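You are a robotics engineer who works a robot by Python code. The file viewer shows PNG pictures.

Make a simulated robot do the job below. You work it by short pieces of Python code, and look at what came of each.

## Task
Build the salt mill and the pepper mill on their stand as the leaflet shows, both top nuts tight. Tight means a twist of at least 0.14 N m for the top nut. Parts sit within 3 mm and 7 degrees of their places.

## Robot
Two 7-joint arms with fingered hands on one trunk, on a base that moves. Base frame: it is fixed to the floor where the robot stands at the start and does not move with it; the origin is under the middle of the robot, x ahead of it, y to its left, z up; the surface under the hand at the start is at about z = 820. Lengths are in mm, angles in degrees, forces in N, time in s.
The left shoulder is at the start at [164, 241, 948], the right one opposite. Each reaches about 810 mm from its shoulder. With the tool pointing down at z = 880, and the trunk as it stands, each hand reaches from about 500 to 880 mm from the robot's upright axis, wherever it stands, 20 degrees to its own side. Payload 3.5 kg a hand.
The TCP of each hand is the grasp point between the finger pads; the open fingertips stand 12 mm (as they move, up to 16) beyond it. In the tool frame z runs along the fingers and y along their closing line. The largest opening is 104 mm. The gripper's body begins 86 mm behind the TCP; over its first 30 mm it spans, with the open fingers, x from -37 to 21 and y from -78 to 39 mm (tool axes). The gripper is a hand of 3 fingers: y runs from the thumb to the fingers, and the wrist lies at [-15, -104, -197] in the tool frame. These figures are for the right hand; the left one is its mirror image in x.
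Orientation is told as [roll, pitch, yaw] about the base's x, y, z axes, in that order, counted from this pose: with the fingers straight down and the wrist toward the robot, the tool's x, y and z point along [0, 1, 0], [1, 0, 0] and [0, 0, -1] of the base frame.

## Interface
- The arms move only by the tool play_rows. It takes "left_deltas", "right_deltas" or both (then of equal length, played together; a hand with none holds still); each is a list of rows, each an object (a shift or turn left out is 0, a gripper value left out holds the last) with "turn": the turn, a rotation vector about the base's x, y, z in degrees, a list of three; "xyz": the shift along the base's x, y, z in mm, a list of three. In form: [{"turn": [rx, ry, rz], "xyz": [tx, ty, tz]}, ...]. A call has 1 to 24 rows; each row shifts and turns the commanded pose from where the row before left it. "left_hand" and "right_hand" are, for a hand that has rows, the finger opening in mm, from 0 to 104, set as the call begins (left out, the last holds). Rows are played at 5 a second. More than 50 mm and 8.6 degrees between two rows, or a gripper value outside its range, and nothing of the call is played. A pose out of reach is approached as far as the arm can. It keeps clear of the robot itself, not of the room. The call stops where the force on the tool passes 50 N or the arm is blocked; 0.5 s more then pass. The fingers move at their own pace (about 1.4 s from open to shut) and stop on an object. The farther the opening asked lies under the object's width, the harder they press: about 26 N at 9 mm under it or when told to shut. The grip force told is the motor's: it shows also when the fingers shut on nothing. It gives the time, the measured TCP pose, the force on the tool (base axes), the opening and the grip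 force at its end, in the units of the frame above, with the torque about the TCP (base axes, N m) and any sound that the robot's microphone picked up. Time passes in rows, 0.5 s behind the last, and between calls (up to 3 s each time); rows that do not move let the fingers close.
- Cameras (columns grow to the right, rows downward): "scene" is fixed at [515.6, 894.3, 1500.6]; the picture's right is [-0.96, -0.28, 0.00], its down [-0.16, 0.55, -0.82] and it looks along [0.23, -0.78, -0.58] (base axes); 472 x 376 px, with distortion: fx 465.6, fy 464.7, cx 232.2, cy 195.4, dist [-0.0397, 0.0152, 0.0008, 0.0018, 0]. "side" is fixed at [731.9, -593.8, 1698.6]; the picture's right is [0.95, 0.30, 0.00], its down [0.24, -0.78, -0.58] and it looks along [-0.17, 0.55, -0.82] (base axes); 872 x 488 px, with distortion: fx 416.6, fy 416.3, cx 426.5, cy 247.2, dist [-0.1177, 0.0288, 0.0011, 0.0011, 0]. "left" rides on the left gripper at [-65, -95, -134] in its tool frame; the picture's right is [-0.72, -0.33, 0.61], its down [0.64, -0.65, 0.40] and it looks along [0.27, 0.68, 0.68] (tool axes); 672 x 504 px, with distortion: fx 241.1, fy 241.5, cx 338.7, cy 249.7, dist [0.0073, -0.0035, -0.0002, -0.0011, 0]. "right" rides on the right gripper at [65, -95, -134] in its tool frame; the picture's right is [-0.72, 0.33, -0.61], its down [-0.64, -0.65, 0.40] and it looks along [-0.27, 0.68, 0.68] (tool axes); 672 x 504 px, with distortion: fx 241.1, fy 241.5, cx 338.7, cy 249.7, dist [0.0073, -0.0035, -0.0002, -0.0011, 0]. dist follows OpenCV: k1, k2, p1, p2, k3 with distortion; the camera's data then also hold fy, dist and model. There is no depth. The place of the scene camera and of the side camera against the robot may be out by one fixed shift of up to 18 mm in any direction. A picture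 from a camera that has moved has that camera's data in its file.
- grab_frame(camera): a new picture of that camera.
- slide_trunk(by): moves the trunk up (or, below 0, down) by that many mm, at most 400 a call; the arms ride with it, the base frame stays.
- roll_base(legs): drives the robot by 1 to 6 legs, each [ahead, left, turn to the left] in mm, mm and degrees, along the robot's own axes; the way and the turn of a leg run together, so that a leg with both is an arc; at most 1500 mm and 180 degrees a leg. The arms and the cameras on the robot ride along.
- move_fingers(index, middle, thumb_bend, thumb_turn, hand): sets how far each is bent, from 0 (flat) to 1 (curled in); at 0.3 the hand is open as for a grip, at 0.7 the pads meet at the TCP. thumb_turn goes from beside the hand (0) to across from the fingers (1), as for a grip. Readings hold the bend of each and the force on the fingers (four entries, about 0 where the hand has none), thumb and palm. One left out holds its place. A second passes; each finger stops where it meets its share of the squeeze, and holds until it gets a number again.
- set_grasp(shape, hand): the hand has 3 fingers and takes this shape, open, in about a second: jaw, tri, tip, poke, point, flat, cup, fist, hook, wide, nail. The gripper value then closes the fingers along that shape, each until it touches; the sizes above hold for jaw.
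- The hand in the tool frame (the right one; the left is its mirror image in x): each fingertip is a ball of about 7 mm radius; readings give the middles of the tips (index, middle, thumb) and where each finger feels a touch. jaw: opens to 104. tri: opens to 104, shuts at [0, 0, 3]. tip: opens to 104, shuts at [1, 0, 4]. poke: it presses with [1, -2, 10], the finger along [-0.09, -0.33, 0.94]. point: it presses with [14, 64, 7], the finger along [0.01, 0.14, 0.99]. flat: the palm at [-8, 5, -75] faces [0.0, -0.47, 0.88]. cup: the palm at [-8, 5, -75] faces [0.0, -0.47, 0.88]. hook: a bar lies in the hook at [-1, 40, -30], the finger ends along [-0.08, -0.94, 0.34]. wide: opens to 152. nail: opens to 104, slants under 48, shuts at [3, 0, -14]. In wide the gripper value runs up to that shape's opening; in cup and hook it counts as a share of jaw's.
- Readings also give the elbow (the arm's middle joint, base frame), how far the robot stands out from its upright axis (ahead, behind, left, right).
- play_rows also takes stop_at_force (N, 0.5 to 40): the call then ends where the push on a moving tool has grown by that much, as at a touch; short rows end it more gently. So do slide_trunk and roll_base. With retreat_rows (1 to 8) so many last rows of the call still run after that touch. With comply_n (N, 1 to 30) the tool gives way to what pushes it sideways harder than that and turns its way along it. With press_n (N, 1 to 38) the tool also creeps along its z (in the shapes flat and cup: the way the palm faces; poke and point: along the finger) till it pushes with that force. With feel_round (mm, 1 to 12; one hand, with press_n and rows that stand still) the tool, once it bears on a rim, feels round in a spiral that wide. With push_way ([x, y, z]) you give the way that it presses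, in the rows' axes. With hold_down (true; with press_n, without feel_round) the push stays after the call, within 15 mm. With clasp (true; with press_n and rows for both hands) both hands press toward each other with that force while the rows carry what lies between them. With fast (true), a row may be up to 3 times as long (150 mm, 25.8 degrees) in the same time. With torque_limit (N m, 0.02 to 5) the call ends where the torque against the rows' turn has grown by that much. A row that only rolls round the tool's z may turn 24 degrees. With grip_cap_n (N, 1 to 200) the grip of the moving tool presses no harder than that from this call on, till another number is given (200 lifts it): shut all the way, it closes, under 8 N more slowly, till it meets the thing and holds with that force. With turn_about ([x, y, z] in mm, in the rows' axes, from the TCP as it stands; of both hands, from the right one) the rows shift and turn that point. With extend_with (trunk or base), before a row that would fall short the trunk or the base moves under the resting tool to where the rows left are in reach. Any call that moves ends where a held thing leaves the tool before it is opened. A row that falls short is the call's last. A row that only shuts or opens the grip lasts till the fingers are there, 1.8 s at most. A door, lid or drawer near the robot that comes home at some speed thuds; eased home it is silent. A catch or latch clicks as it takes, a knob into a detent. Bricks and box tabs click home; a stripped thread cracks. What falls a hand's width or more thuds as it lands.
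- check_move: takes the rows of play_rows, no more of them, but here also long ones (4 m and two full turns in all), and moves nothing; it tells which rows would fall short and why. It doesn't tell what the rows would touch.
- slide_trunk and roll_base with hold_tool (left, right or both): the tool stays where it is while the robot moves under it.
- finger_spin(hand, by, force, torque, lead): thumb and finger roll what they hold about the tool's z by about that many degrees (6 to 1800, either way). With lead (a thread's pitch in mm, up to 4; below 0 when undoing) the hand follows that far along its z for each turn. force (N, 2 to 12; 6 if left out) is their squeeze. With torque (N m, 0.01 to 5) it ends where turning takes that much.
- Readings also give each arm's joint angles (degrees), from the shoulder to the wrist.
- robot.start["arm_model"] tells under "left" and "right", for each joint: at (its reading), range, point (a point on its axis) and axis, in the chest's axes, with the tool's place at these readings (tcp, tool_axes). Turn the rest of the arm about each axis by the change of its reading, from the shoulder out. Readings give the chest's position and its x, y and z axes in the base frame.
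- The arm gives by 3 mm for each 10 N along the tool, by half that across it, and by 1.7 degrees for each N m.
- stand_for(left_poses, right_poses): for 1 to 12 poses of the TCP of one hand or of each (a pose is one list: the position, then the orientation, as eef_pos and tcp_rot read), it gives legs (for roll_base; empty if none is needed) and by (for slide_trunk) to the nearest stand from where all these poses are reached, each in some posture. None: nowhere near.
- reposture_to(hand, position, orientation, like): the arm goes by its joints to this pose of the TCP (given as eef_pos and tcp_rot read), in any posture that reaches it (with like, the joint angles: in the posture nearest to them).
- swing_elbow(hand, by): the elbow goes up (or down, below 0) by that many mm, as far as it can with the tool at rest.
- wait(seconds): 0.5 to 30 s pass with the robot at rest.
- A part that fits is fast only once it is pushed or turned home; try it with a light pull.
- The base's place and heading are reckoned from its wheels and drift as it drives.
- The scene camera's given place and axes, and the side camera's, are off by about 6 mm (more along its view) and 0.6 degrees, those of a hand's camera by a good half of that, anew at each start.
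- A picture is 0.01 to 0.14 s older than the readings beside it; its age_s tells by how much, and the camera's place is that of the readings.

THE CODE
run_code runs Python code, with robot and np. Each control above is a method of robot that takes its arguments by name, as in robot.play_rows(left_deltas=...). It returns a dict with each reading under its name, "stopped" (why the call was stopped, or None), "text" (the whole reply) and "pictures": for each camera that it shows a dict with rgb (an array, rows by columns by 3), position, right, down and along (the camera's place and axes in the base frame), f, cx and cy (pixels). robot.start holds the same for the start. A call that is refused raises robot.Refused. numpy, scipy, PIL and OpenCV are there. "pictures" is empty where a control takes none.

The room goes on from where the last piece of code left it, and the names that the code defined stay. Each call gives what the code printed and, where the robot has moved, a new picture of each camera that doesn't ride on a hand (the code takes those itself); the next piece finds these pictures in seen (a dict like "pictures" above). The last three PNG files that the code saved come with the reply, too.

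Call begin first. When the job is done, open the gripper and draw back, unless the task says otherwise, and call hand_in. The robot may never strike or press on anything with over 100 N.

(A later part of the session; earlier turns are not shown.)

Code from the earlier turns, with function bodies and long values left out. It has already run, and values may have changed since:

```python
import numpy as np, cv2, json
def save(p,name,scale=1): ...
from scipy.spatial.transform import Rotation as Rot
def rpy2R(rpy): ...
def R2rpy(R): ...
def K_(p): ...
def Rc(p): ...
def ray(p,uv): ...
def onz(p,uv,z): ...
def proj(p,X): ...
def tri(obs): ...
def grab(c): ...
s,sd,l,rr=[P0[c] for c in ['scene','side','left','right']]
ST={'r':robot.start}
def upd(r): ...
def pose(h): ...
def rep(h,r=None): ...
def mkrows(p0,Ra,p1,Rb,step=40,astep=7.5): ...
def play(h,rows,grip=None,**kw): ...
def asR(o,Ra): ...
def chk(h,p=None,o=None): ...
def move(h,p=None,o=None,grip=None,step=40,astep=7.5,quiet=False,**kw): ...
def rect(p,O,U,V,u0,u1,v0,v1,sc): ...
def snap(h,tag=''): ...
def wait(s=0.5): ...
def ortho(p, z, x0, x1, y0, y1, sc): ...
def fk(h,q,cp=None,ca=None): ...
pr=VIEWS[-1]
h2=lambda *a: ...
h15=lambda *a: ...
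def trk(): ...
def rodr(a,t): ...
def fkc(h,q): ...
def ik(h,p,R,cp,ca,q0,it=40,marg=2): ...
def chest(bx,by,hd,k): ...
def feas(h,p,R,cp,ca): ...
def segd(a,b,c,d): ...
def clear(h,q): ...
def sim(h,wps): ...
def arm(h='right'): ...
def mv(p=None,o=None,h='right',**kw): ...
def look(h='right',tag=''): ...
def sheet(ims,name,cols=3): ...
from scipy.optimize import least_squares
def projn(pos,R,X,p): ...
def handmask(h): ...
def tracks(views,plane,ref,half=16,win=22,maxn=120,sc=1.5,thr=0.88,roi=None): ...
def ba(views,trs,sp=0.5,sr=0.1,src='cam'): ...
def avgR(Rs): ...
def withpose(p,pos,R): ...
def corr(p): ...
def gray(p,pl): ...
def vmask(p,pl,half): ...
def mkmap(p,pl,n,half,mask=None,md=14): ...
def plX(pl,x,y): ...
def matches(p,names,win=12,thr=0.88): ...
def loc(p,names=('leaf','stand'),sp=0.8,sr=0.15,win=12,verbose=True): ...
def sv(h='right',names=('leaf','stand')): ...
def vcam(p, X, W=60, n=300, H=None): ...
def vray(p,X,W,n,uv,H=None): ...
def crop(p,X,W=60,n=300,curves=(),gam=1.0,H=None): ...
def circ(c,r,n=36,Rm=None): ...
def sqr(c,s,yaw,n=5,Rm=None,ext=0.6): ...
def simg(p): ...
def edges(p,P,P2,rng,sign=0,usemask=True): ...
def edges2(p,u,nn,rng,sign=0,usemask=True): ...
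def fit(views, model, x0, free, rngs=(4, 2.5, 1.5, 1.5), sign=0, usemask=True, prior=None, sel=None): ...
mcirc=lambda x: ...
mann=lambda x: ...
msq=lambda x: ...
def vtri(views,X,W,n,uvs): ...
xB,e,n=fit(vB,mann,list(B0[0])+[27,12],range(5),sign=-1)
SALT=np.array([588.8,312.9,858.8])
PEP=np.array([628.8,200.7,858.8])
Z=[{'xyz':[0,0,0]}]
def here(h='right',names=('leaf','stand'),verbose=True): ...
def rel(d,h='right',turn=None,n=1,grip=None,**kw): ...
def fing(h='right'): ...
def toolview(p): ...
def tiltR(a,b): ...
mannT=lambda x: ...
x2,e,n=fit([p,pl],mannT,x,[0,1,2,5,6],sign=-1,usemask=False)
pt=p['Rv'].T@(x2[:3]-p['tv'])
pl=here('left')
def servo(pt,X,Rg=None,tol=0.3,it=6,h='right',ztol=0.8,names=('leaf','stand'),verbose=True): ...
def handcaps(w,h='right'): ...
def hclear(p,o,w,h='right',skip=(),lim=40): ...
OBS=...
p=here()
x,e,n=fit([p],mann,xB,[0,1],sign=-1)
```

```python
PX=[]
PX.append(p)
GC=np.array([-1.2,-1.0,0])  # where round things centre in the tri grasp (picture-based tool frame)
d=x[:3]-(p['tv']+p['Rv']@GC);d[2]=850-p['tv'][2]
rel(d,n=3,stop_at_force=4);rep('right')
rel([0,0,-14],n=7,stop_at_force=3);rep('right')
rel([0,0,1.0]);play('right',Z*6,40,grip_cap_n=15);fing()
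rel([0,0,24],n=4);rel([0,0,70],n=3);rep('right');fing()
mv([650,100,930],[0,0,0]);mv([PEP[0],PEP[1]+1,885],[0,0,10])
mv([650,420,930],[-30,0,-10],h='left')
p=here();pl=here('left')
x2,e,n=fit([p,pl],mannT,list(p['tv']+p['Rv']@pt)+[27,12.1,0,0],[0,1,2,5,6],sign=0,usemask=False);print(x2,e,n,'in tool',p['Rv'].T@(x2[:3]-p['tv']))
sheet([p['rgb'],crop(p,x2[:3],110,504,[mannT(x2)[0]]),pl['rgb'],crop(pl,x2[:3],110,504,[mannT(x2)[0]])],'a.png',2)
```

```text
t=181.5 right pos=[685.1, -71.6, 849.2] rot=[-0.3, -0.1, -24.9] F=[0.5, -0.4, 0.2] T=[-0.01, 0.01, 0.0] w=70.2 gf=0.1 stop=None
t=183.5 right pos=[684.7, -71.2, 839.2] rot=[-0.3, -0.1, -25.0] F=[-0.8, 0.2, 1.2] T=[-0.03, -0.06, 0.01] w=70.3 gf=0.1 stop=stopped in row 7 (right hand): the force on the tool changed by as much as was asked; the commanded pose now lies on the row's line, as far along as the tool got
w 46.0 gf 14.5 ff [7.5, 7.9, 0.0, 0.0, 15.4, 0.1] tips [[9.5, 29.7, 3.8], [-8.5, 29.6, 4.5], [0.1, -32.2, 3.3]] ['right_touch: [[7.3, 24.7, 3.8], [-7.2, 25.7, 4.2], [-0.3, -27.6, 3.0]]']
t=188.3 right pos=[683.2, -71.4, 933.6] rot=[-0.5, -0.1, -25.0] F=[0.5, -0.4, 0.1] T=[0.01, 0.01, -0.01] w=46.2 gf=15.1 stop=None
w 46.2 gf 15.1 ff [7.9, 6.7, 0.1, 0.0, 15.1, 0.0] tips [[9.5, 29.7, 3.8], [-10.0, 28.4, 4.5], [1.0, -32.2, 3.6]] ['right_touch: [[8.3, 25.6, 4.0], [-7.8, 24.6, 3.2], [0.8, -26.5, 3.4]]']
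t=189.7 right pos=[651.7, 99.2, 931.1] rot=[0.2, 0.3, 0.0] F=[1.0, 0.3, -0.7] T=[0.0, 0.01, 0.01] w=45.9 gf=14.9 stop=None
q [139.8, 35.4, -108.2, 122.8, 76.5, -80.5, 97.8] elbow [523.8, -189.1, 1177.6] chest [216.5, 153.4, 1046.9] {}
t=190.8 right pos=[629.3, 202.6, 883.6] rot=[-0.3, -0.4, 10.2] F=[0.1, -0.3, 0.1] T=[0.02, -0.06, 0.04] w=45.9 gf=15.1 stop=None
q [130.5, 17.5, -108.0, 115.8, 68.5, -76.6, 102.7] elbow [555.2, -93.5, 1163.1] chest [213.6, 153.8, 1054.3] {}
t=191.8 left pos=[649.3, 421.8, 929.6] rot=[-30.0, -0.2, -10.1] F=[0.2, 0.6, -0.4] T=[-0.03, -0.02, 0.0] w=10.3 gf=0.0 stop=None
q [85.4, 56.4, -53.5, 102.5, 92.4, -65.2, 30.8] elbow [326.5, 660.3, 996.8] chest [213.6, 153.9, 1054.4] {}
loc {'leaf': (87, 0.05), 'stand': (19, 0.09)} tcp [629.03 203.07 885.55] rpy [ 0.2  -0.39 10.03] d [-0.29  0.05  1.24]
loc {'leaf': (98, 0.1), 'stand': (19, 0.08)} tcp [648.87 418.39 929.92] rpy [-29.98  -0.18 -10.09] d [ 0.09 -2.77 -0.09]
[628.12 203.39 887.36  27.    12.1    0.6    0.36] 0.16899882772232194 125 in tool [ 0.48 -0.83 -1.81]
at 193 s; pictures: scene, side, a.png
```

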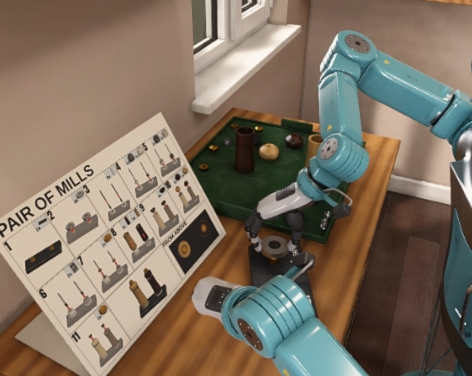

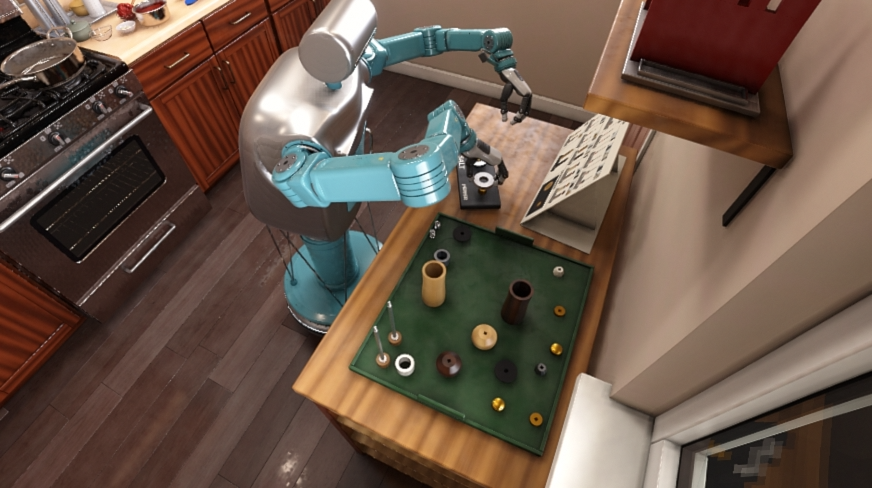

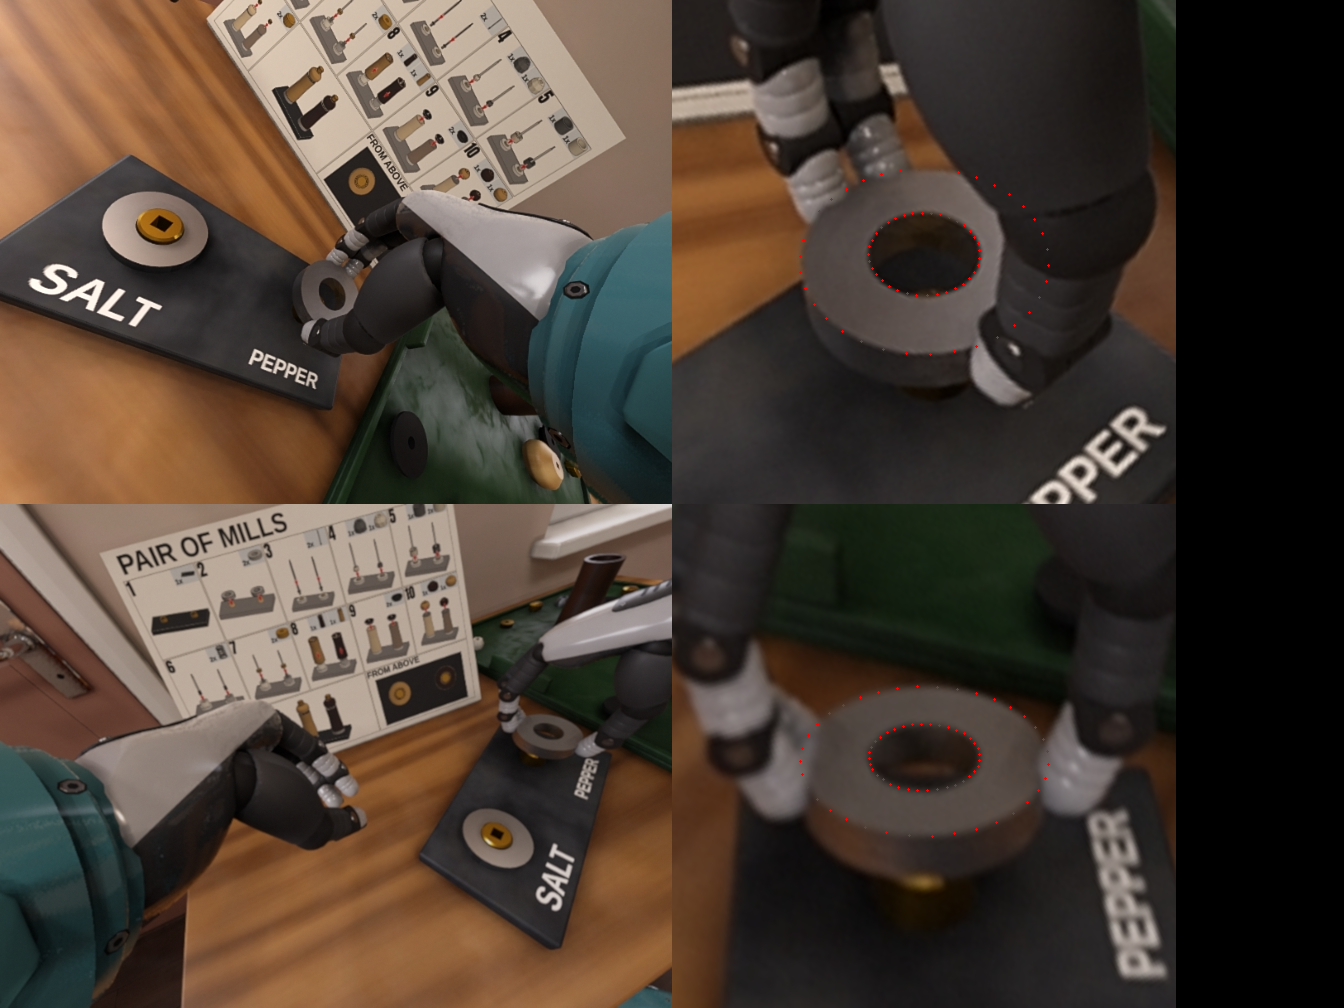

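```python
pt=p['Rv'].T@(x2[:3]-p['tv'])
p=servo(pt,PEP+[0,0,14.5])
r=rel([0,0,-20],n=10,stop_at_force=5);rep('right');fing()
p=here();pl=here('left');top=p['tv']+p['Rv']@pt;print('ring top',top)
if top[2]<856.2:
    play('right',Z*4,68);rel([0,0,60],n=3);rep('right')
sheet([crop(p,PEP,110,504),crop(pl,PEP,110,504)],'a.png',2)
```

```text
servo 0 err [  0.68  -2.69 -14.1 ] rot [0. 0. 0.]
  servo 1 err [-0.1   0.03 -0.06] rot [0. 0. 0.]
t=197.1 right pos=[629.9, 200.3, 851.5] rot=[0.3, -0.5, 10.0] F=[0.3, 0.1, 4.4] T=[-0.02, 0.05, 0.04] w=45.3 gf=15.3 stop=None
w 45.3 gf 15.3 ff [7.8, 9.1, 0.0, 0.0, 18.2, 0.0] tips [[7.7, 28.6, 3.7], [-8.9, 29.0, 4.3], [-0.6, -31.9, 3.0]] ['right_touch: [[8.0, 24.9, 3.6], [-7.3, 26.5, 4.5], [0.0, -28.9, 4.8]]']
loc {'leaf': (90, 0.06), 'stand': (9, 0.23)} tcp [629.8  200.42 853.02] rpy [ 0.23 -0.38 10.09] d [-0.34 -0.07  1.03]
loc {'leaf': (98, 0.11), 'stand': (16, 0.11)} tcp [648.7  418.32 929.9 ] rpy [-29.98  -0.2  -10.08] d [ 0.02 -2.74 -0.11]
ring top [628.89 200.74 854.84]
t=201.3 right pos=[629.1, 200.6, 909.6] rot=[0.1, -0.3, 10.0] F=[0.2, -0.8, 0.5] T=[0.0, 0.01, -0.02] w=68.3 gf=0.1 stop=None
at 201 s; pictures: scene, side, a.png
```

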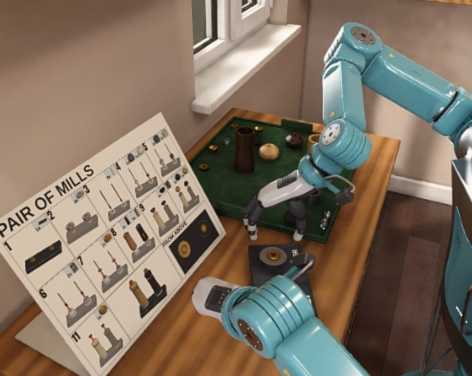

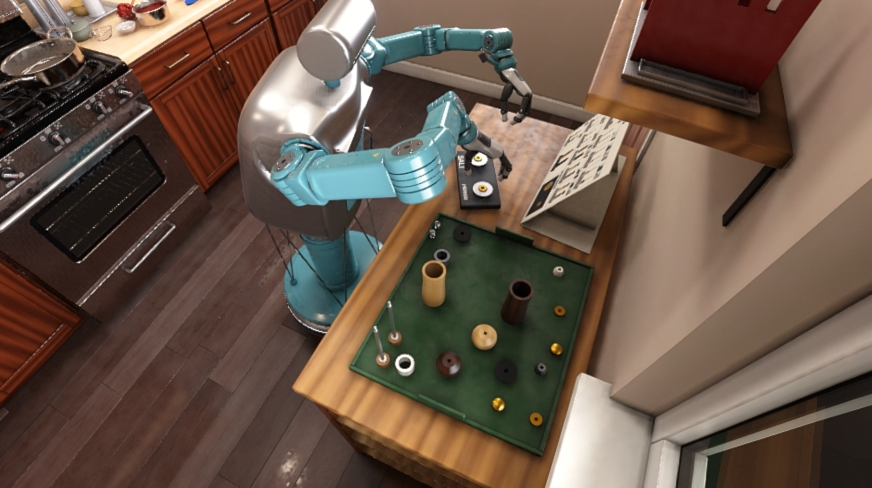

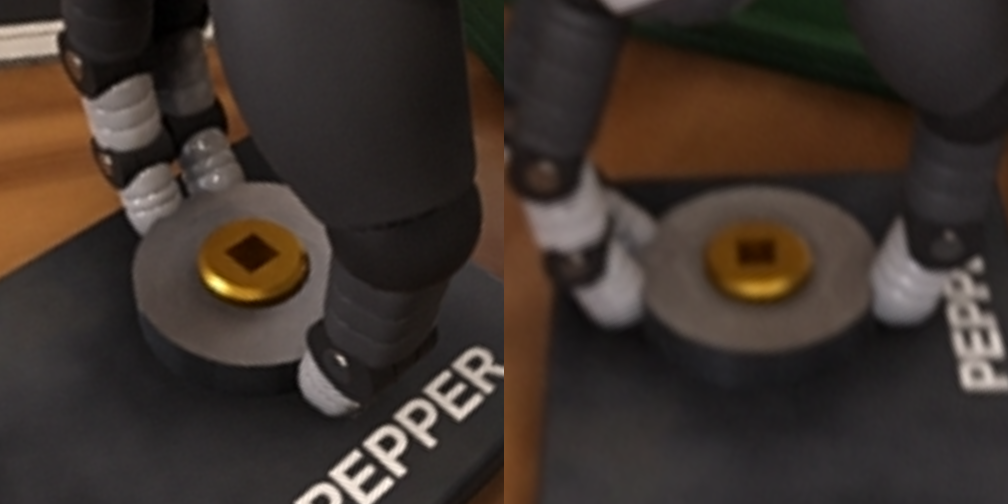

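```python
print(tri([(pr,h2(780,832)),(rr,h15(592,623))]))
W=[([650,100,1060],[0,0,0]),([620,-150,1060],[0,0,0]),([610,-330,1050],[0,0,0]),([600,-420,1050],[0,0,0]),([600,-430,950],[0,0,0])]
sim('right',W)
for p_,o in W: print(hclear(p_,o,20))
```

```text
(array([  850.47, -1570.3 ,     5.51]), [1.384316734337604, 1.3843167343374814])
[650, 100, 1060] err 0 q [148.  34. -99. 111.  91. -89.  84.] elbow [ 497. -189. 1227.] {}
[620, -150, 1060] err 0 q [156.  80. -99. 123.  90. -97.  50.] elbow [ 377. -359. 1110.] {}
[610, -330, 1050] err 0 q [ 159.   98.  -96.  104.   84. -102.   13.] elbow [ 320. -379. 1040.] {}
[600, -420, 1050] err 0 q [ 161.   99.  -93.   87.   80. -103.   -6.] elbow [ 318. -380. 1038.] {}
[600, -430, 950] err 0 q [ 157.  111. -101.   94.   79.  -91.   -9.] elbow [ 278. -376.  985.] {'sh2': 60}
{}
{}
{}
{}
{}
at 201 s; pictures: none, as the robot has not moved
```

```python
SH=[]
def sv2(L,h='right'):
    wait(0.5);p=corr(snap(h));L.append(p);return p
rel([0,0,60],n=2)
mv([650,100,1060],[0,0,0],grip=20)
mv([640,-150,1060],[0,0,0]);sv2(SH)
mv([650,-330,1040],[0,0,0]);sv2(SH)
mv([620,-400,1040],[0,0,0]);sv2(SH)
sheet([p['rgb'] for p in SH],'a.png',2)
```

```text
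t=203.5 right pos=[650.4, 99.4, 1058.8] rot=[0.2, -0.1, 0.1] F=[0.1, 0.4, 0.6] T=[-0.01, 0.0, -0.01] w=22.4 gf=2.8 stop=None
q [147.1, 34.4, -98.4, 110.6, 90.0, -88.8, 84.0] elbow [496.4, -189.5, 1226.1] chest [212.5, 153.2, 1058.8] {}
t=205.4 right pos=[639.2, -149.0, 1060.1] rot=[-0.1, -0.1, 0.3] F=[-0.4, -0.6, -0.1] T=[-0.03, -0.01, -0.03] w=19.6 gf=0.0 stop=None
q [150.8, 78.2, -94.1, 119.1, 88.6, -96.3, 48.4] elbow [389.8, -354.4, 1108.8] chest [212.7, 154.3, 1052.6] {}
t=207.3 right pos=[650.3, -330.9, 1039.2] rot=[0.0, 0.1, -0.2] F=[1.0, 0.0, 0.6] T=[-0.02, 0.0, 0.01] w=19.6 gf=0.0 stop=None
q [145.8, 93.4, -89.0, 98.1, 84.3, -94.4, 12.5] elbow [338.6, -376.1, 1056.7] chest [212.6, 154.2, 1052.6] {'sh2': 93}
t=208.6 right pos=[619.6, -399.0, 1040.4] rot=[0.1, 0.1, 0.2] F=[0.6, -0.2, 1.0] T=[0.0, -0.03, 0.02] w=19.6 gf=0.0 stop=None
q [146.1, 97.4, -84.1, 88.9, 83.7, -98.1, -1.6] elbow [318.9, -379.7, 1043.5] chest [212.6, 154.2, 1052.6] {}
at 209 s; pictures: scene, side, a.png
```

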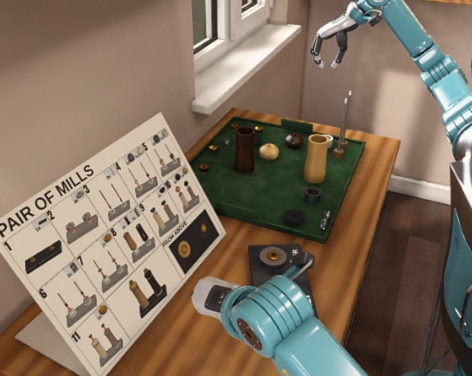

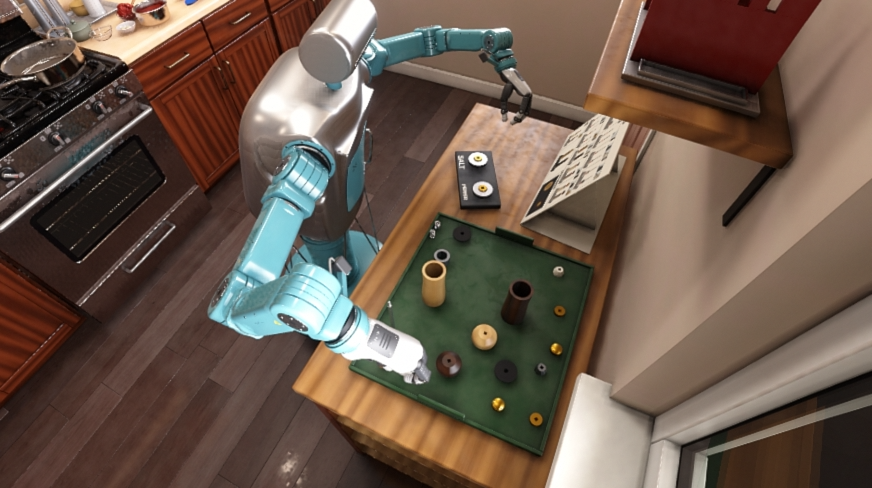

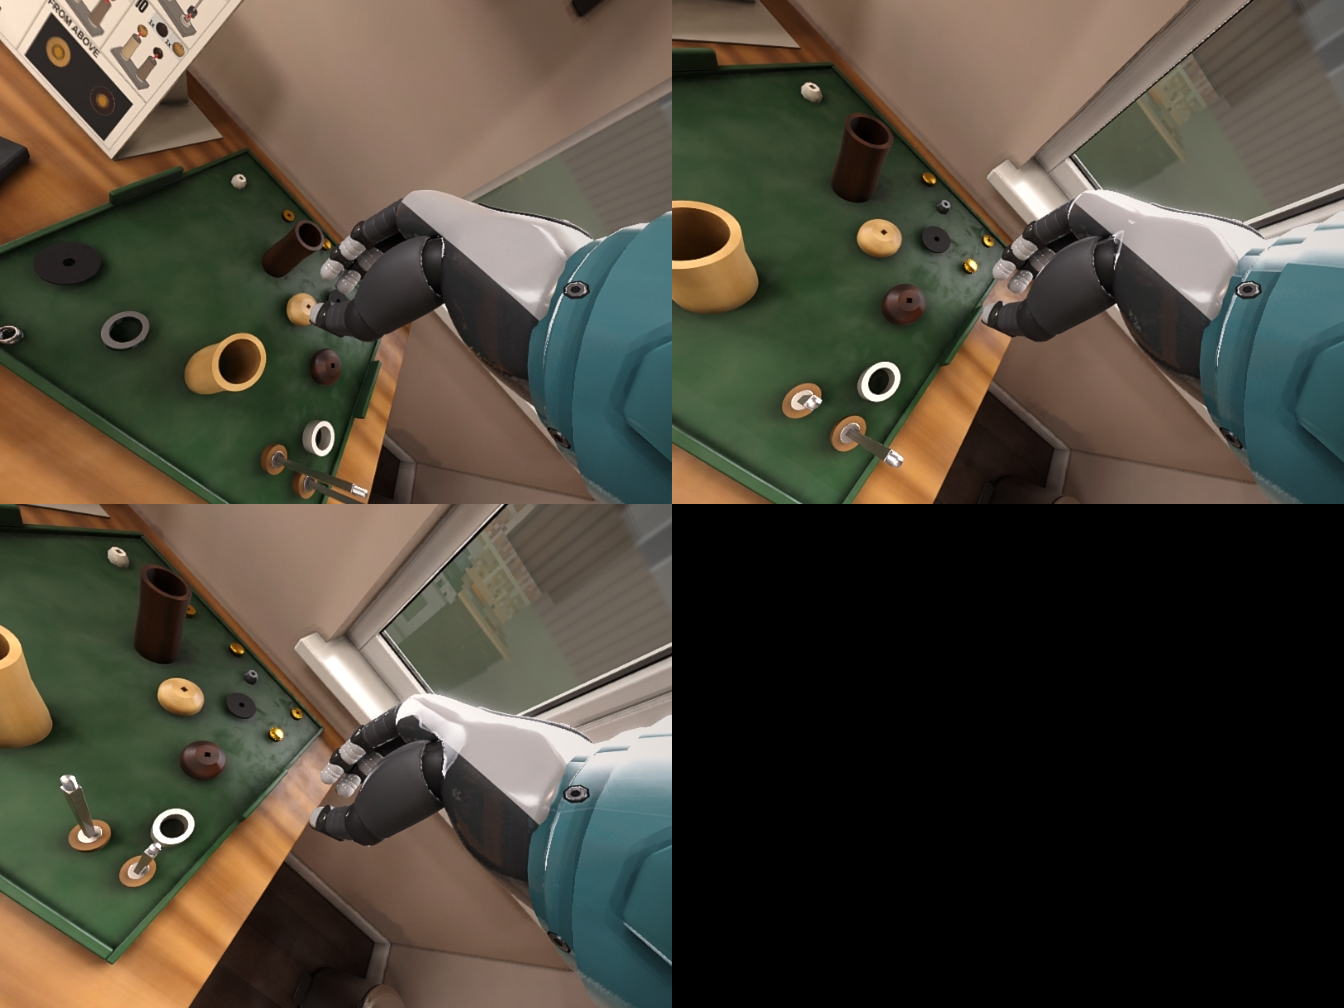

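```python
mv([600,-450,1030],[0,0,0])
mv([590,-450,930],[0,-10,0]);sv2(SH)
mv([560,-430,900],[15,-20,0]);sv2(SH)
S1=tri([(SH[1],(816-672,402)),(SH[2],(68,779-504))]);S2=tri([(SH[1],(899-672,463)),(SH[2],(156,848-504))]);print(S1,S2)
S1b=tri([(SH[1],(801-672,399)),(SH[2],(90,833-504))]);S2b=tri([(SH[1],(850-672,433)),(SH[2],(138,870-504))]);print(S1b,S2b)
ims=[crop(p,S[0]-[0,0,10],50,300) for S in (S1,S2) for p in SH[1:]]+[crop(p,S[0],60,300) for S in (S1b,S2b) for p in SH[1:]]
sheet(ims,'a.png',4);sheet([p['rgb'] for p in SH[-2:]],'b.png',2)
```

```text
t=209.8 right pos=[598.8, -451.3, 1030.5] rot=[0.1, 0.1, 0.2] F=[0.4, -0.1, -0.2] T=[-0.02, 0.01, 0.01] w=19.6 gf=0.1 stop=None
q [145.3, 99.4, -81.3, 80.4, 82.3, -98.9, -12.2] elbow [307.2, -380.4, 1037.8] chest [212.6, 154.0, 1052.6] {}
t=210.9 right pos=[593.2, -448.5, 928.8] rot=[0.0, -10.3, -0.3] F=[-0.1, 0.1, 0.5] T=[-0.01, -0.03, 0.01] w=19.7 gf=0.1 stop=None
q [146.9, 119.6, -95.6, 97.3, 84.4, -75.9, -14.0] elbow [227.9, -369.5, 969.2] chest [213.5, 154.8, 1054.8] {'sh2': 69}
t=212.5 right pos=[558.2, -430.9, 899.7] rot=[14.8, -20.1, 0.1] F=[0.5, 0.1, 0.3] T=[0.01, 0.01, 0.0] w=19.7 gf=0.0 stop=None
q [149.1, 131.1, -96.8, 95.4, 101.9, -72.4, -24.5] elbow [191.4, -344.6, 923.1] chest [214.2, 154.1, 1052.8] {'sh2': 91}
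(array([ 552.14, -275.89, 1001.63]), [0.6055529597211685, 0.6055529597212421]) (array([ 545.17, -331.02, 1002.16]), [0.25480319191736445, 0.254803191917325])
(array([ 552.44, -274.09,  844.03]), [0.0035406718119427015, 0.003540671812011404]) (array([ 545.46, -329.76,  848.26]), [0.51403617942295, 0.5140361794232295])
at 213 s; pictures: scene, side, a.png, b.png
```

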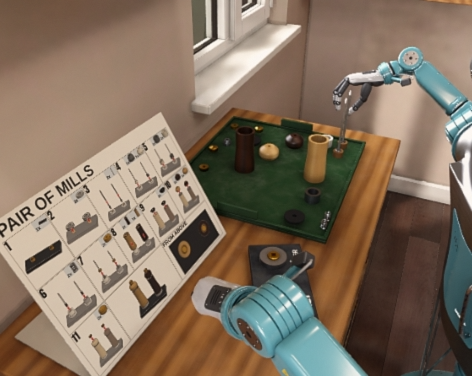

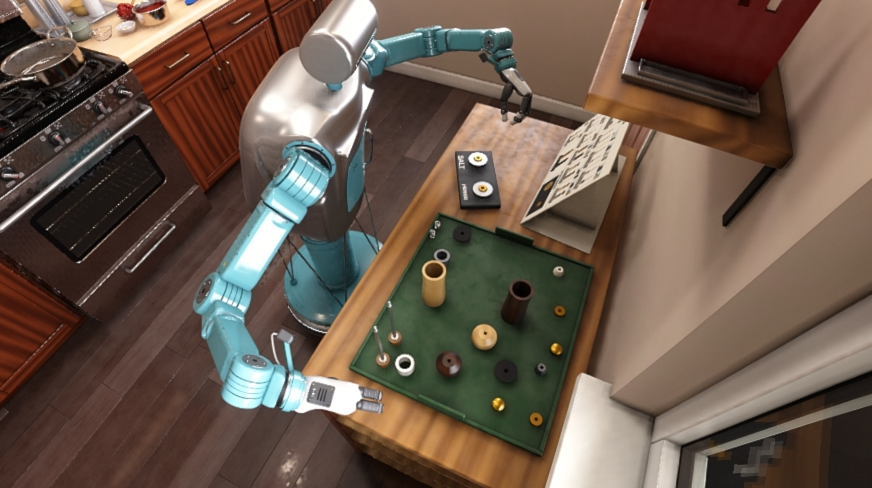

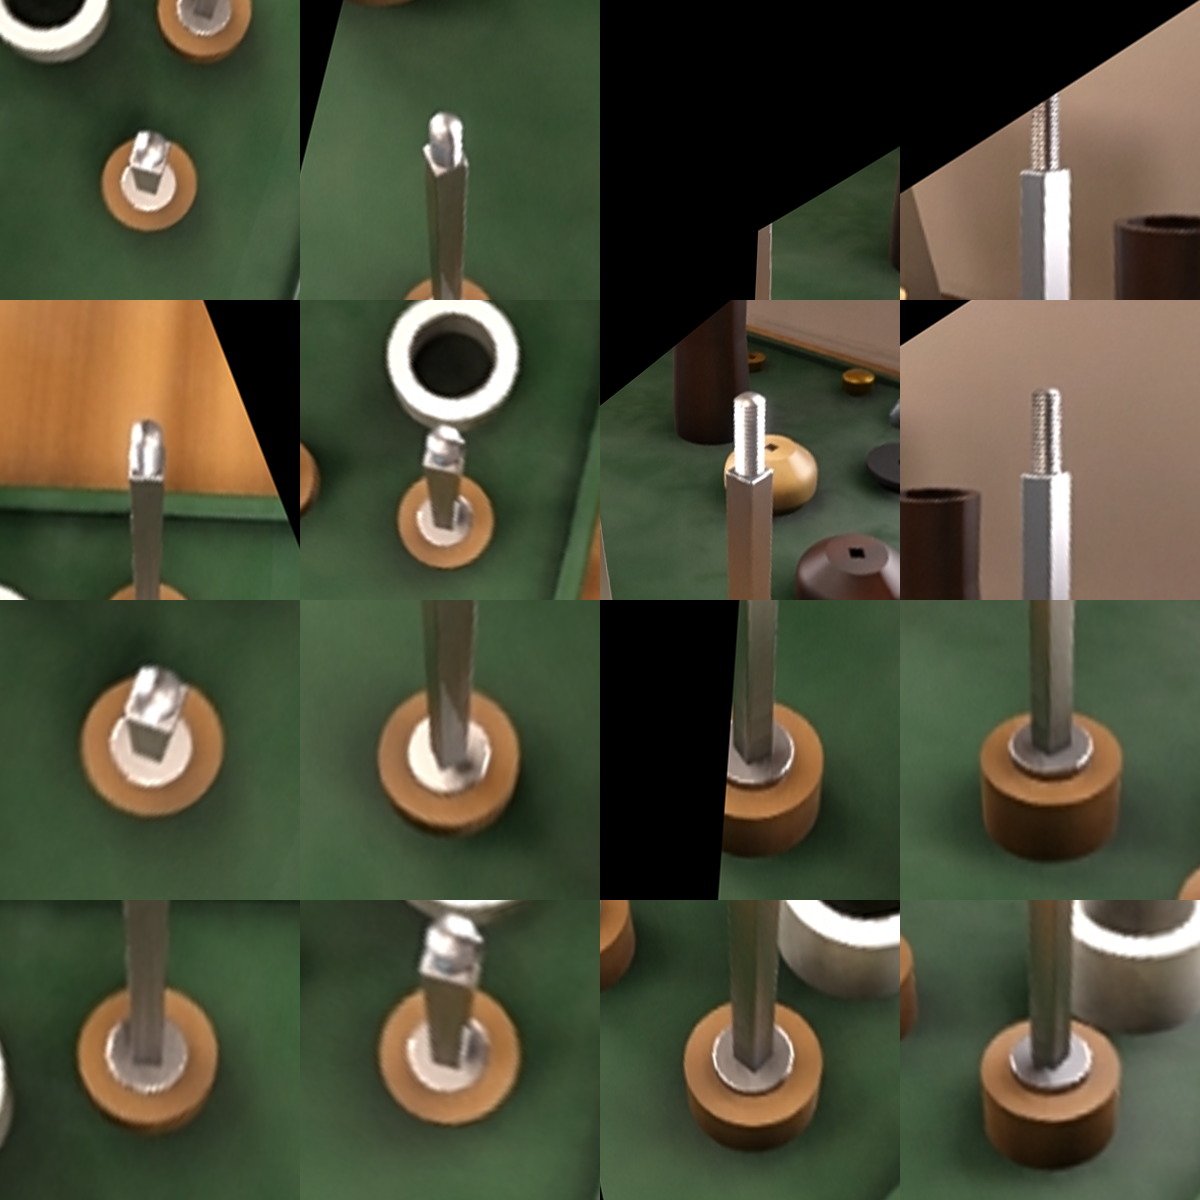

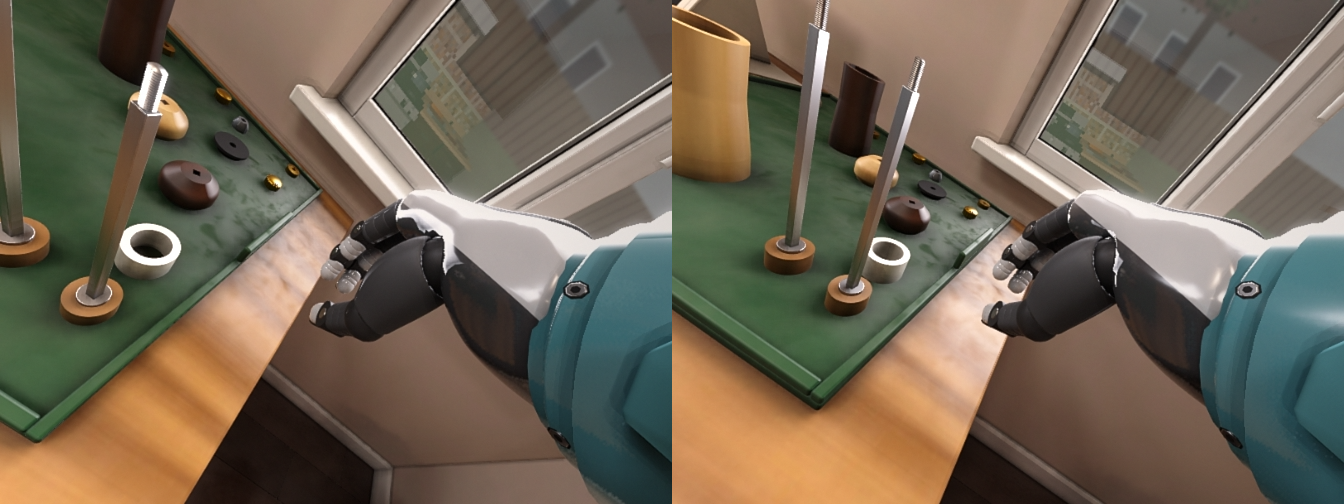

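```python
def barpts(x,s=6.0,z0=0,z1=130,n=14):
    # x: base x,y,z, lean x, lean y (mm per 100), yaw
    out=[]
    for k in range(4):
        a=np.radians(x[5]+45+90*k);t=np.linspace(z0,z1,n)
        out.append(np.c_[x[0]+x[3]*t/100+s/2**.5*np.cos(a),x[1]+x[4]*t/100+s/2**.5*np.sin(a),x[2]+t])
    return out
vs=SH[1:]
for S,Sb in ((S1,S1b),(S2,S2b)):
    print([round(float(np.degrees(np.arctan2(*(S[0]-p['position'])[1::-1]))),1) for p in vs])
H1,e,n=fit([SH[1],SH[2],SH[4]],mcirc,[552.4,-274.1,844,14],range(4));print(H1,e,n)
H2,e,n=fit(vs,mcirc,[545.5,-329.8,844,14],range(4));print(H2,e,n)
for yaw in (-6.6,):
  for nm,P,o in [('pick2',[545,-330,970],[90,0,yaw]),('pick1',[552,-275,970],[90,0,yaw]),('salt',[589,313,985],[90,0,19.5]),('pep',[629,201,985],[90,0,19.5])]:
    cp=np.array(ST['r']['chest position']);ca=np.array(ST['r']['chest axes']).T
    for q0 in ([150,100,-95,95,100,-70,-20],[130,30,-105,115,60,-60,120],[120,60,-60,100,120,-30,30]):
        q,e=ik('right',np.array(P,float),rpy2R(o),cp,ca,q0);c,pts=clear('right',q);print(nm,round(e,1),np.round(q),np.round(pts[3]),{k:int(v) for k,v in c.items() if v<50})
sheet([crop(p,S[0]-[0,0,15],30,400,[sqr(S[0]-[0,0,14],6,-6.6,n=2,ext=1)]) for S in (S1,S2) for p in SH[1:]],'a.png',4)
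```

```text
[-79.0, 60.4, 52.4, 42.3]
[-94.1, 7.1, 34.5, 28.4]
[ 551.91 -274.89  843.61   14.23] 0.2697194919108364 101
[ 545.82 -329.96  842.93   14.18] 0.2583474967086497 134
pick2 0 [ 150.  130. -112.   85.  150.  -79.   10.] [ 199. -343.  919.] {}
pick2 0 [ 148.  130. -112.   85.  151.  -79.    9.] [ 198. -345.  923.] {}
pick2 0 [ 136.  127. -112.   85.  162.  -75.    1.] [ 188. -355.  958.] {}
pick1 0 [ 149.  135. -114.  100.  147.  -69.   14.] [ 182. -330.  905.] {'sh2': 15}
pick1 0 [ 147.  135. -114.  100.  149.  -69.   12.] [ 179. -333.  912.] {'sh2': 15}
pick1 0 [ 134.  131. -113.  100.  162.  -64.    2.] [ 168. -348.  957.] {'sh2': 15}
salt 0 [ 125.   26. -127.  120.  133.   41.   56.] [ 562. -144. 1120.] {}
salt 0 [ 81.  35. -77. 120.   3. -21. 156.] [ 537. -185.  939.] {'sh1': 19, 'bodyL': -28, 'burrD': 34}
salt 0 [ 61.  28. -55. 120.  35. -28. 111.] [ 501. -160.  862.] {'bodyL': 4, 'burrD': 7}
pep 0 [ 84.  56. -80. 121. 142.   2.  23.] [ 492. -280.  980.] {'sh1': -8, 'sh2': 4, 'bodyL': -26, 'burrD': 43}
pep 0 [ 82.  56. -77. 121.  25.  -1. 140.] [ 491. -279.  973.] {'sh1': -6, 'sh2': 6, 'bodyL': -27, 'burrD': 43}
pep 0 [ 96.  57. -93. 121. 102.   8.  67.] [ 500. -279. 1010.] {'sh1': -14, 'sh2': 0, 'bodyL': -19, 'burrD': 45}
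at 213 s; pictures: a.png
```

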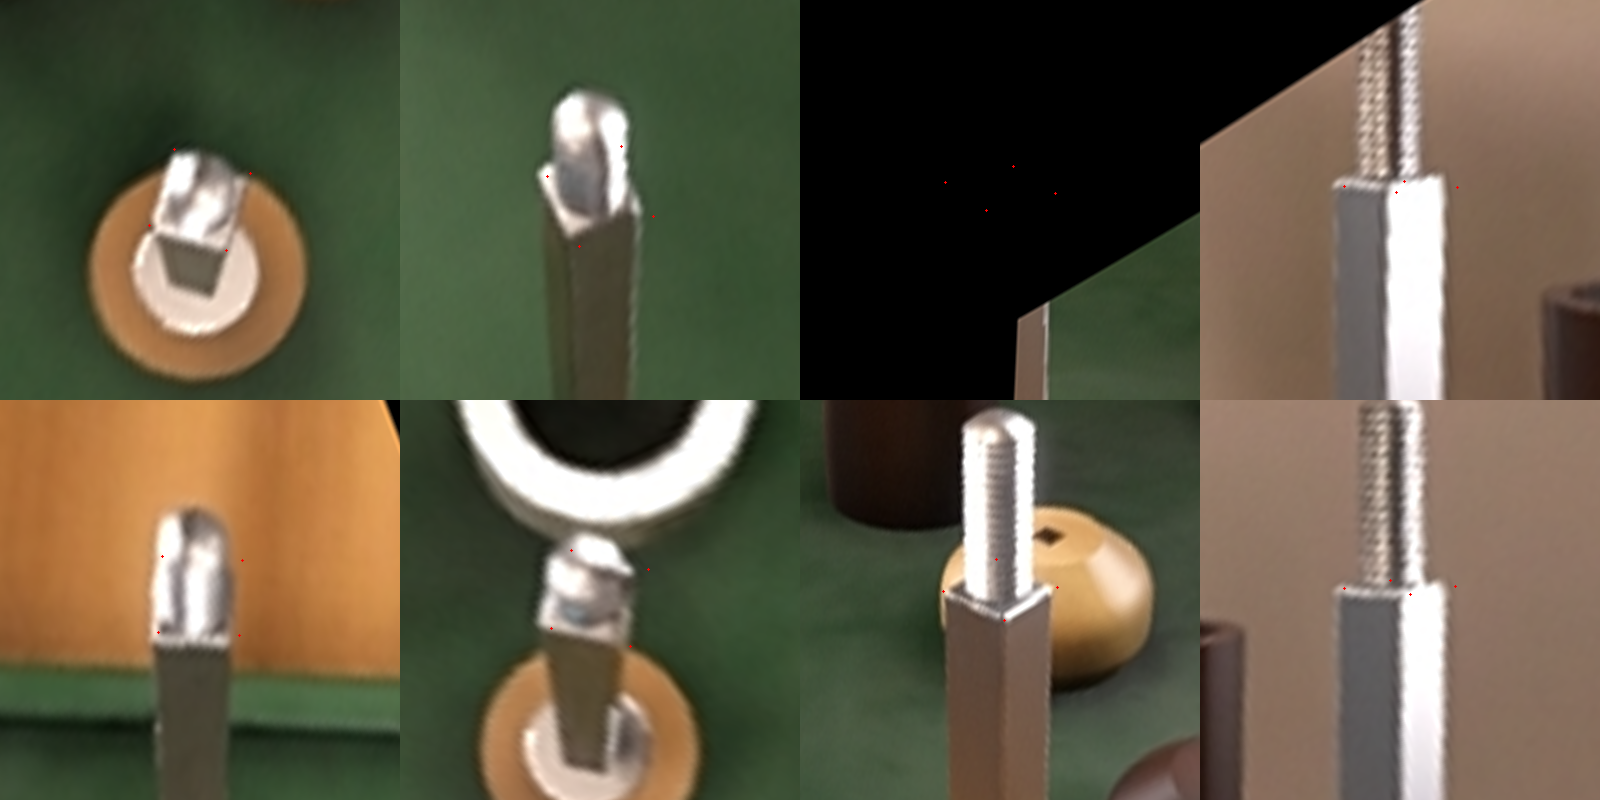

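```python
upd(robot.set_grasp(shape='tip',hand='right'));play('right',Z*5,28)
TC=np.array([0.7,0,3.5])
Rg=rpy2R([30,0,-6.6]);G2=np.array([545.3,-330.1,935.])
tgt=G2-Rg@TC
mv(tgt+[0,-60,0],Rg);mv(tgt+[-3,-25,0],Rg)
p=sv2(SH)
def ball(p,c,r=6.5,n=24):
    a=c-p['position'];a=a/np.linalg.norm(a);u=np.cross(a,[0,0,1.]);u/=np.linalg.norm(u);v=np.cross(a,u);t=np.linspace(0,2*np.pi,n,endpoint=False)
    return c+r*(np.cos(t)[:,None]*u+np.sin(t)[:,None]*v)
def tipsW(p): return [p['tv']+p['Rv']@np.array(t) for t in p['tips']]
def tipc(p,idx=(0,2)): return np.vstack([ball(p,tipsW(p)[i]) for i in idx])
def barc(x,**k): return np.vstack(barpts(x,**k))
b2=np.array([545.5,-330.,846,-0.3,-0.3,-6.6])
sheet([p['rgb'],crop(p,G2,120,600,[barc(b2,z1=142,n=20),tipc(p)])],'a.png',2)
```

```text
t=217.8 right pos=[545.3, -392.5, 940.8] rot=[30.0, -0.1, -6.7] F=[-0.5, 0.4, 0.6] T=[0.02, 0.0, 0.04] w=27.3 gf=0.1 stop=None
q [139.1, 121.4, -89.2, 92.7, 106.5, -86.1, 1.4] elbow [213.2, -367.5, 975.5] chest [214.2, 154.1, 1052.8] {'sh2': 71}
t=218.4 right pos=[541.9, -357.2, 936.8] rot=[30.2, 0.1, -6.7] F=[0.6, 0.3, 0.1] T=[0.01, 0.02, 0.0] w=27.3 gf=0.0 stop=None
q [139.6, 124.7, -90.0, 102.3, 105.9, -84.0, 7.6] elbow [201.4, -363.2, 961.7] chest [215.0, 153.2, 1051.9] {'sh1': 92, 'sh2': 44}
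at 219 s; pictures: scene, side, a.png
```

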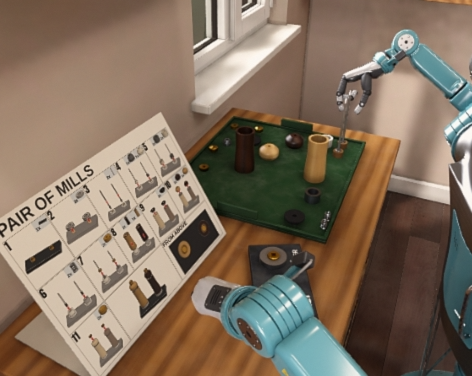

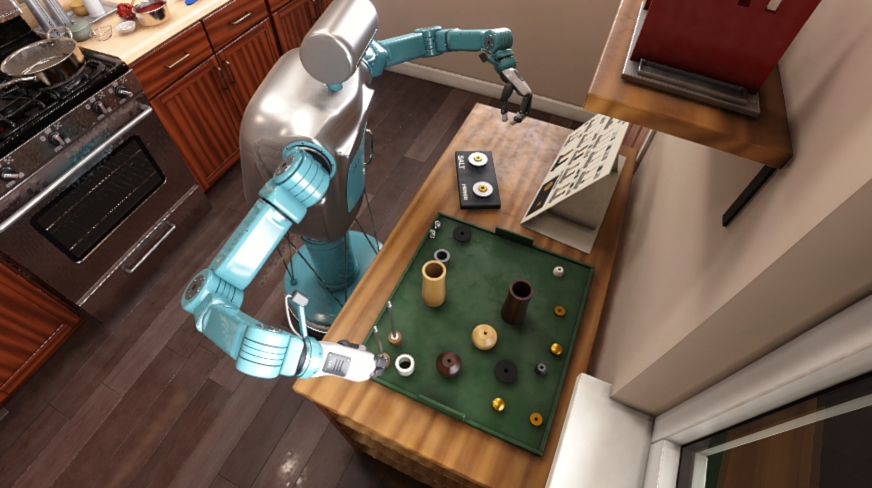

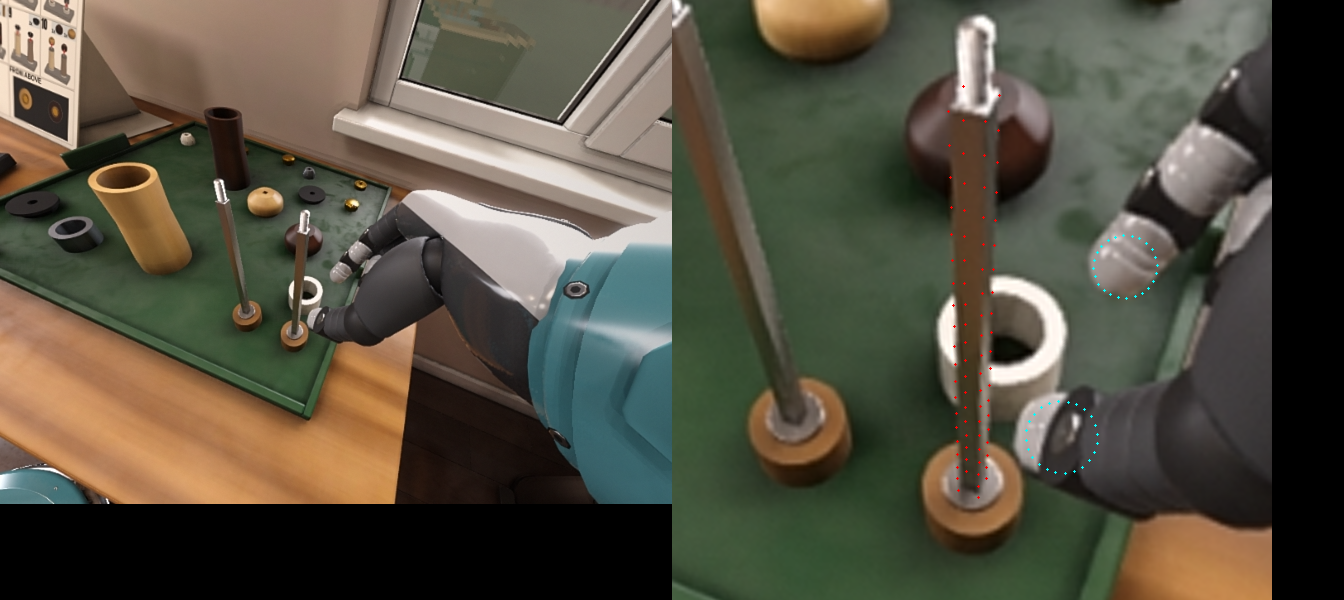

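```python
def fitv(views,model,x0,free,rngs=(4,2.5,1.5,1.5),sign=0,usemask=False,prior=None):
    # model(x,p,x_sel)-> (points, points pushed outward); x_sel fixes which edges are used
    x=np.array(x0,float);free=list(free)
    for rg in rngs:
        xs_=x.copy();E=[edges(p,*model(x,p,xs_),rg,sign,usemask) for p in views]
        def f(y):
            z=x.copy();z[free]=y
            r=[(((proj(p,model(z,p,xs_)[0])-e[0])*e[1]).sum(1))[e[2]] for p,e in zip(views,E)]
            r.append((y-np.array(x0)[free])*(0.02 if prior is None else np.array(prior)));return np.concatenate(r)
        sol=least_squares(f,x[free],loss='cauchy',f_scale=max(0.3,rg/4));x[free]=sol.x
    return x,round(float(np.median(np.abs(sol.fun))),2),len(sol.fun)-len(free)
def side(p,X):
    a=np.array(X[:3])-p['position'];u=np.cross(a,[0,0,1.]);return u/np.linalg.norm(u)
def mbar(z0=8,z1=138,n=30,s=6.0):
    def m(x,p,xs_):
        u=side(p,xs_);B=barpts(x,s,z0,z1,n);k=int(np.argmax([b[0]@u for b in barpts(xs_,s,z0,z1,2)]));a,b=B[k],B[(k+2)%4]
        return np.vstack([a,b]),np.vstack([a+.1*u,b-.1*u])
    return m
def barat(x,z): t=z-x[2];return np.array([x[0]+x[3]*t/100,x[1]+x[4]*t/100,z])
rel(tgt-p['tv']+[0,0,0],n=4,stop_at_force=2);rep('right')
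p=sv2(SH)
x,e,n=fitv([p],mbar(),b2,[1,4]);print(x,e,n)
g=barat(x,G2[2]);print('bar in tool',p['Rv'].T@(g-p['tv']),p['tips'],'off',g-(p['tv']+p['Rv']@TC))
sheet([p['rgb'],crop(p,G2,80,600,[mbar()(x,p,x)[0],tipc(p)])],'a.png',2)
```

```text
t=220.3 right pos=[545.4, -332.5, 937.9] rot=[30.3, 0.1, -6.6] F=[0.1, 0.0, 0.0] T=[0.04, 0.03, -0.02] w=27.3 gf=0.1 stop=None
[ 545.5  -329.75  846.     -0.3    -0.75   -6.6 ] 0.48 45
bar in tool [ 0.01 -0.85  3.54] [[-0.6, 20.9, 3.6], [-9.2, -3.7, -46.9], [-0.6, -21.5, 2.9]] off [-0.91 -0.47 -0.38]
at 221 s; pictures: scene, side, a.png
```

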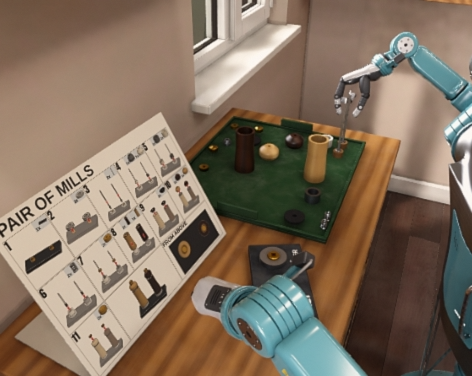

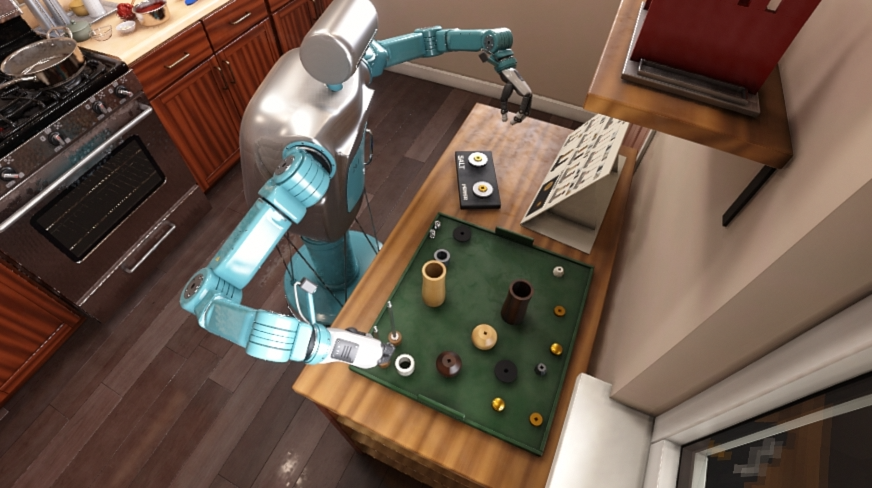

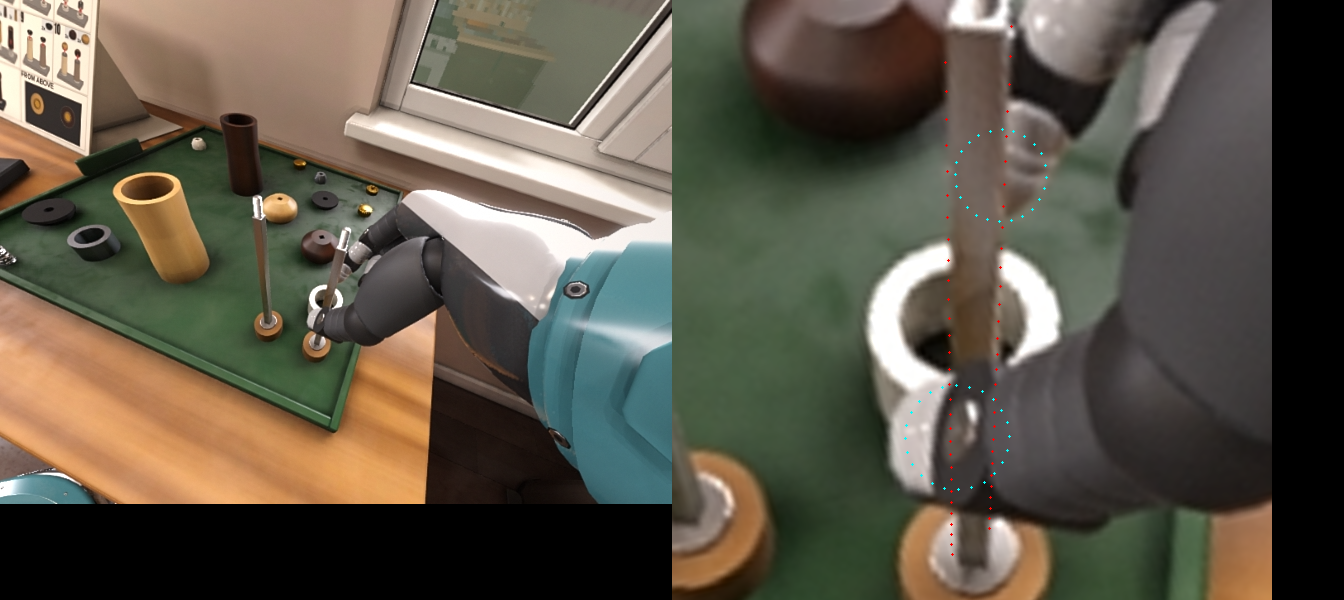

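```python
rel([-0.6,0,0])
play('right',Z*12,0,grip_cap_n=6);rep('right');fing()
play('right',Z*5,0,grip_cap_n=18);rep('right');fing()
p=sv2(SH)
sheet([p['rgb'],crop(p,G2,80,600,[tipc(p)])],'a.png',2)
```

```text
t=224.9 right pos=[545.1, -332.3, 936.7] rot=[30.3, 0.1, -6.5] F=[0.5, 0.0, -0.5] T=[0.01, -0.03, -0.03] w=0.0 gf=6.0 stop=None
w 0.0 gf 6.0 ff [6.0, 0.0, 0.0, 0.0, 5.8, 0.0] tips [[2.5, 6.9, 5.8], [-9.4, -1.4, -58.9], [-0.5, -10.0, 2.6]] ['right_touch: [[2.1, 1.3, 3.7], -, [0.9, -5.4, 3.1]]']
t=226.0 right pos=[545.2, -332.3, 936.8] rot=[30.3, 0.1, -6.5] F=[0.1, 0.9, 0.3] T=[0.0, -0.01, -0.01] w=0.0 gf=18.5 stop=None
w 0.0 gf 18.5 ff [17.5, 0.0, 0.1, 0.0, 17.3, 0.0] tips [[1.8, 4.9, 4.0], [-9.4, -1.4, -58.9], [-0.4, -9.0, 2.7]] ['right_touch: [[0.4, 1.2, 4.0], -, [0.6, -5.1, 3.1]]']
at 227 s; pictures: scene, side, a.png
```

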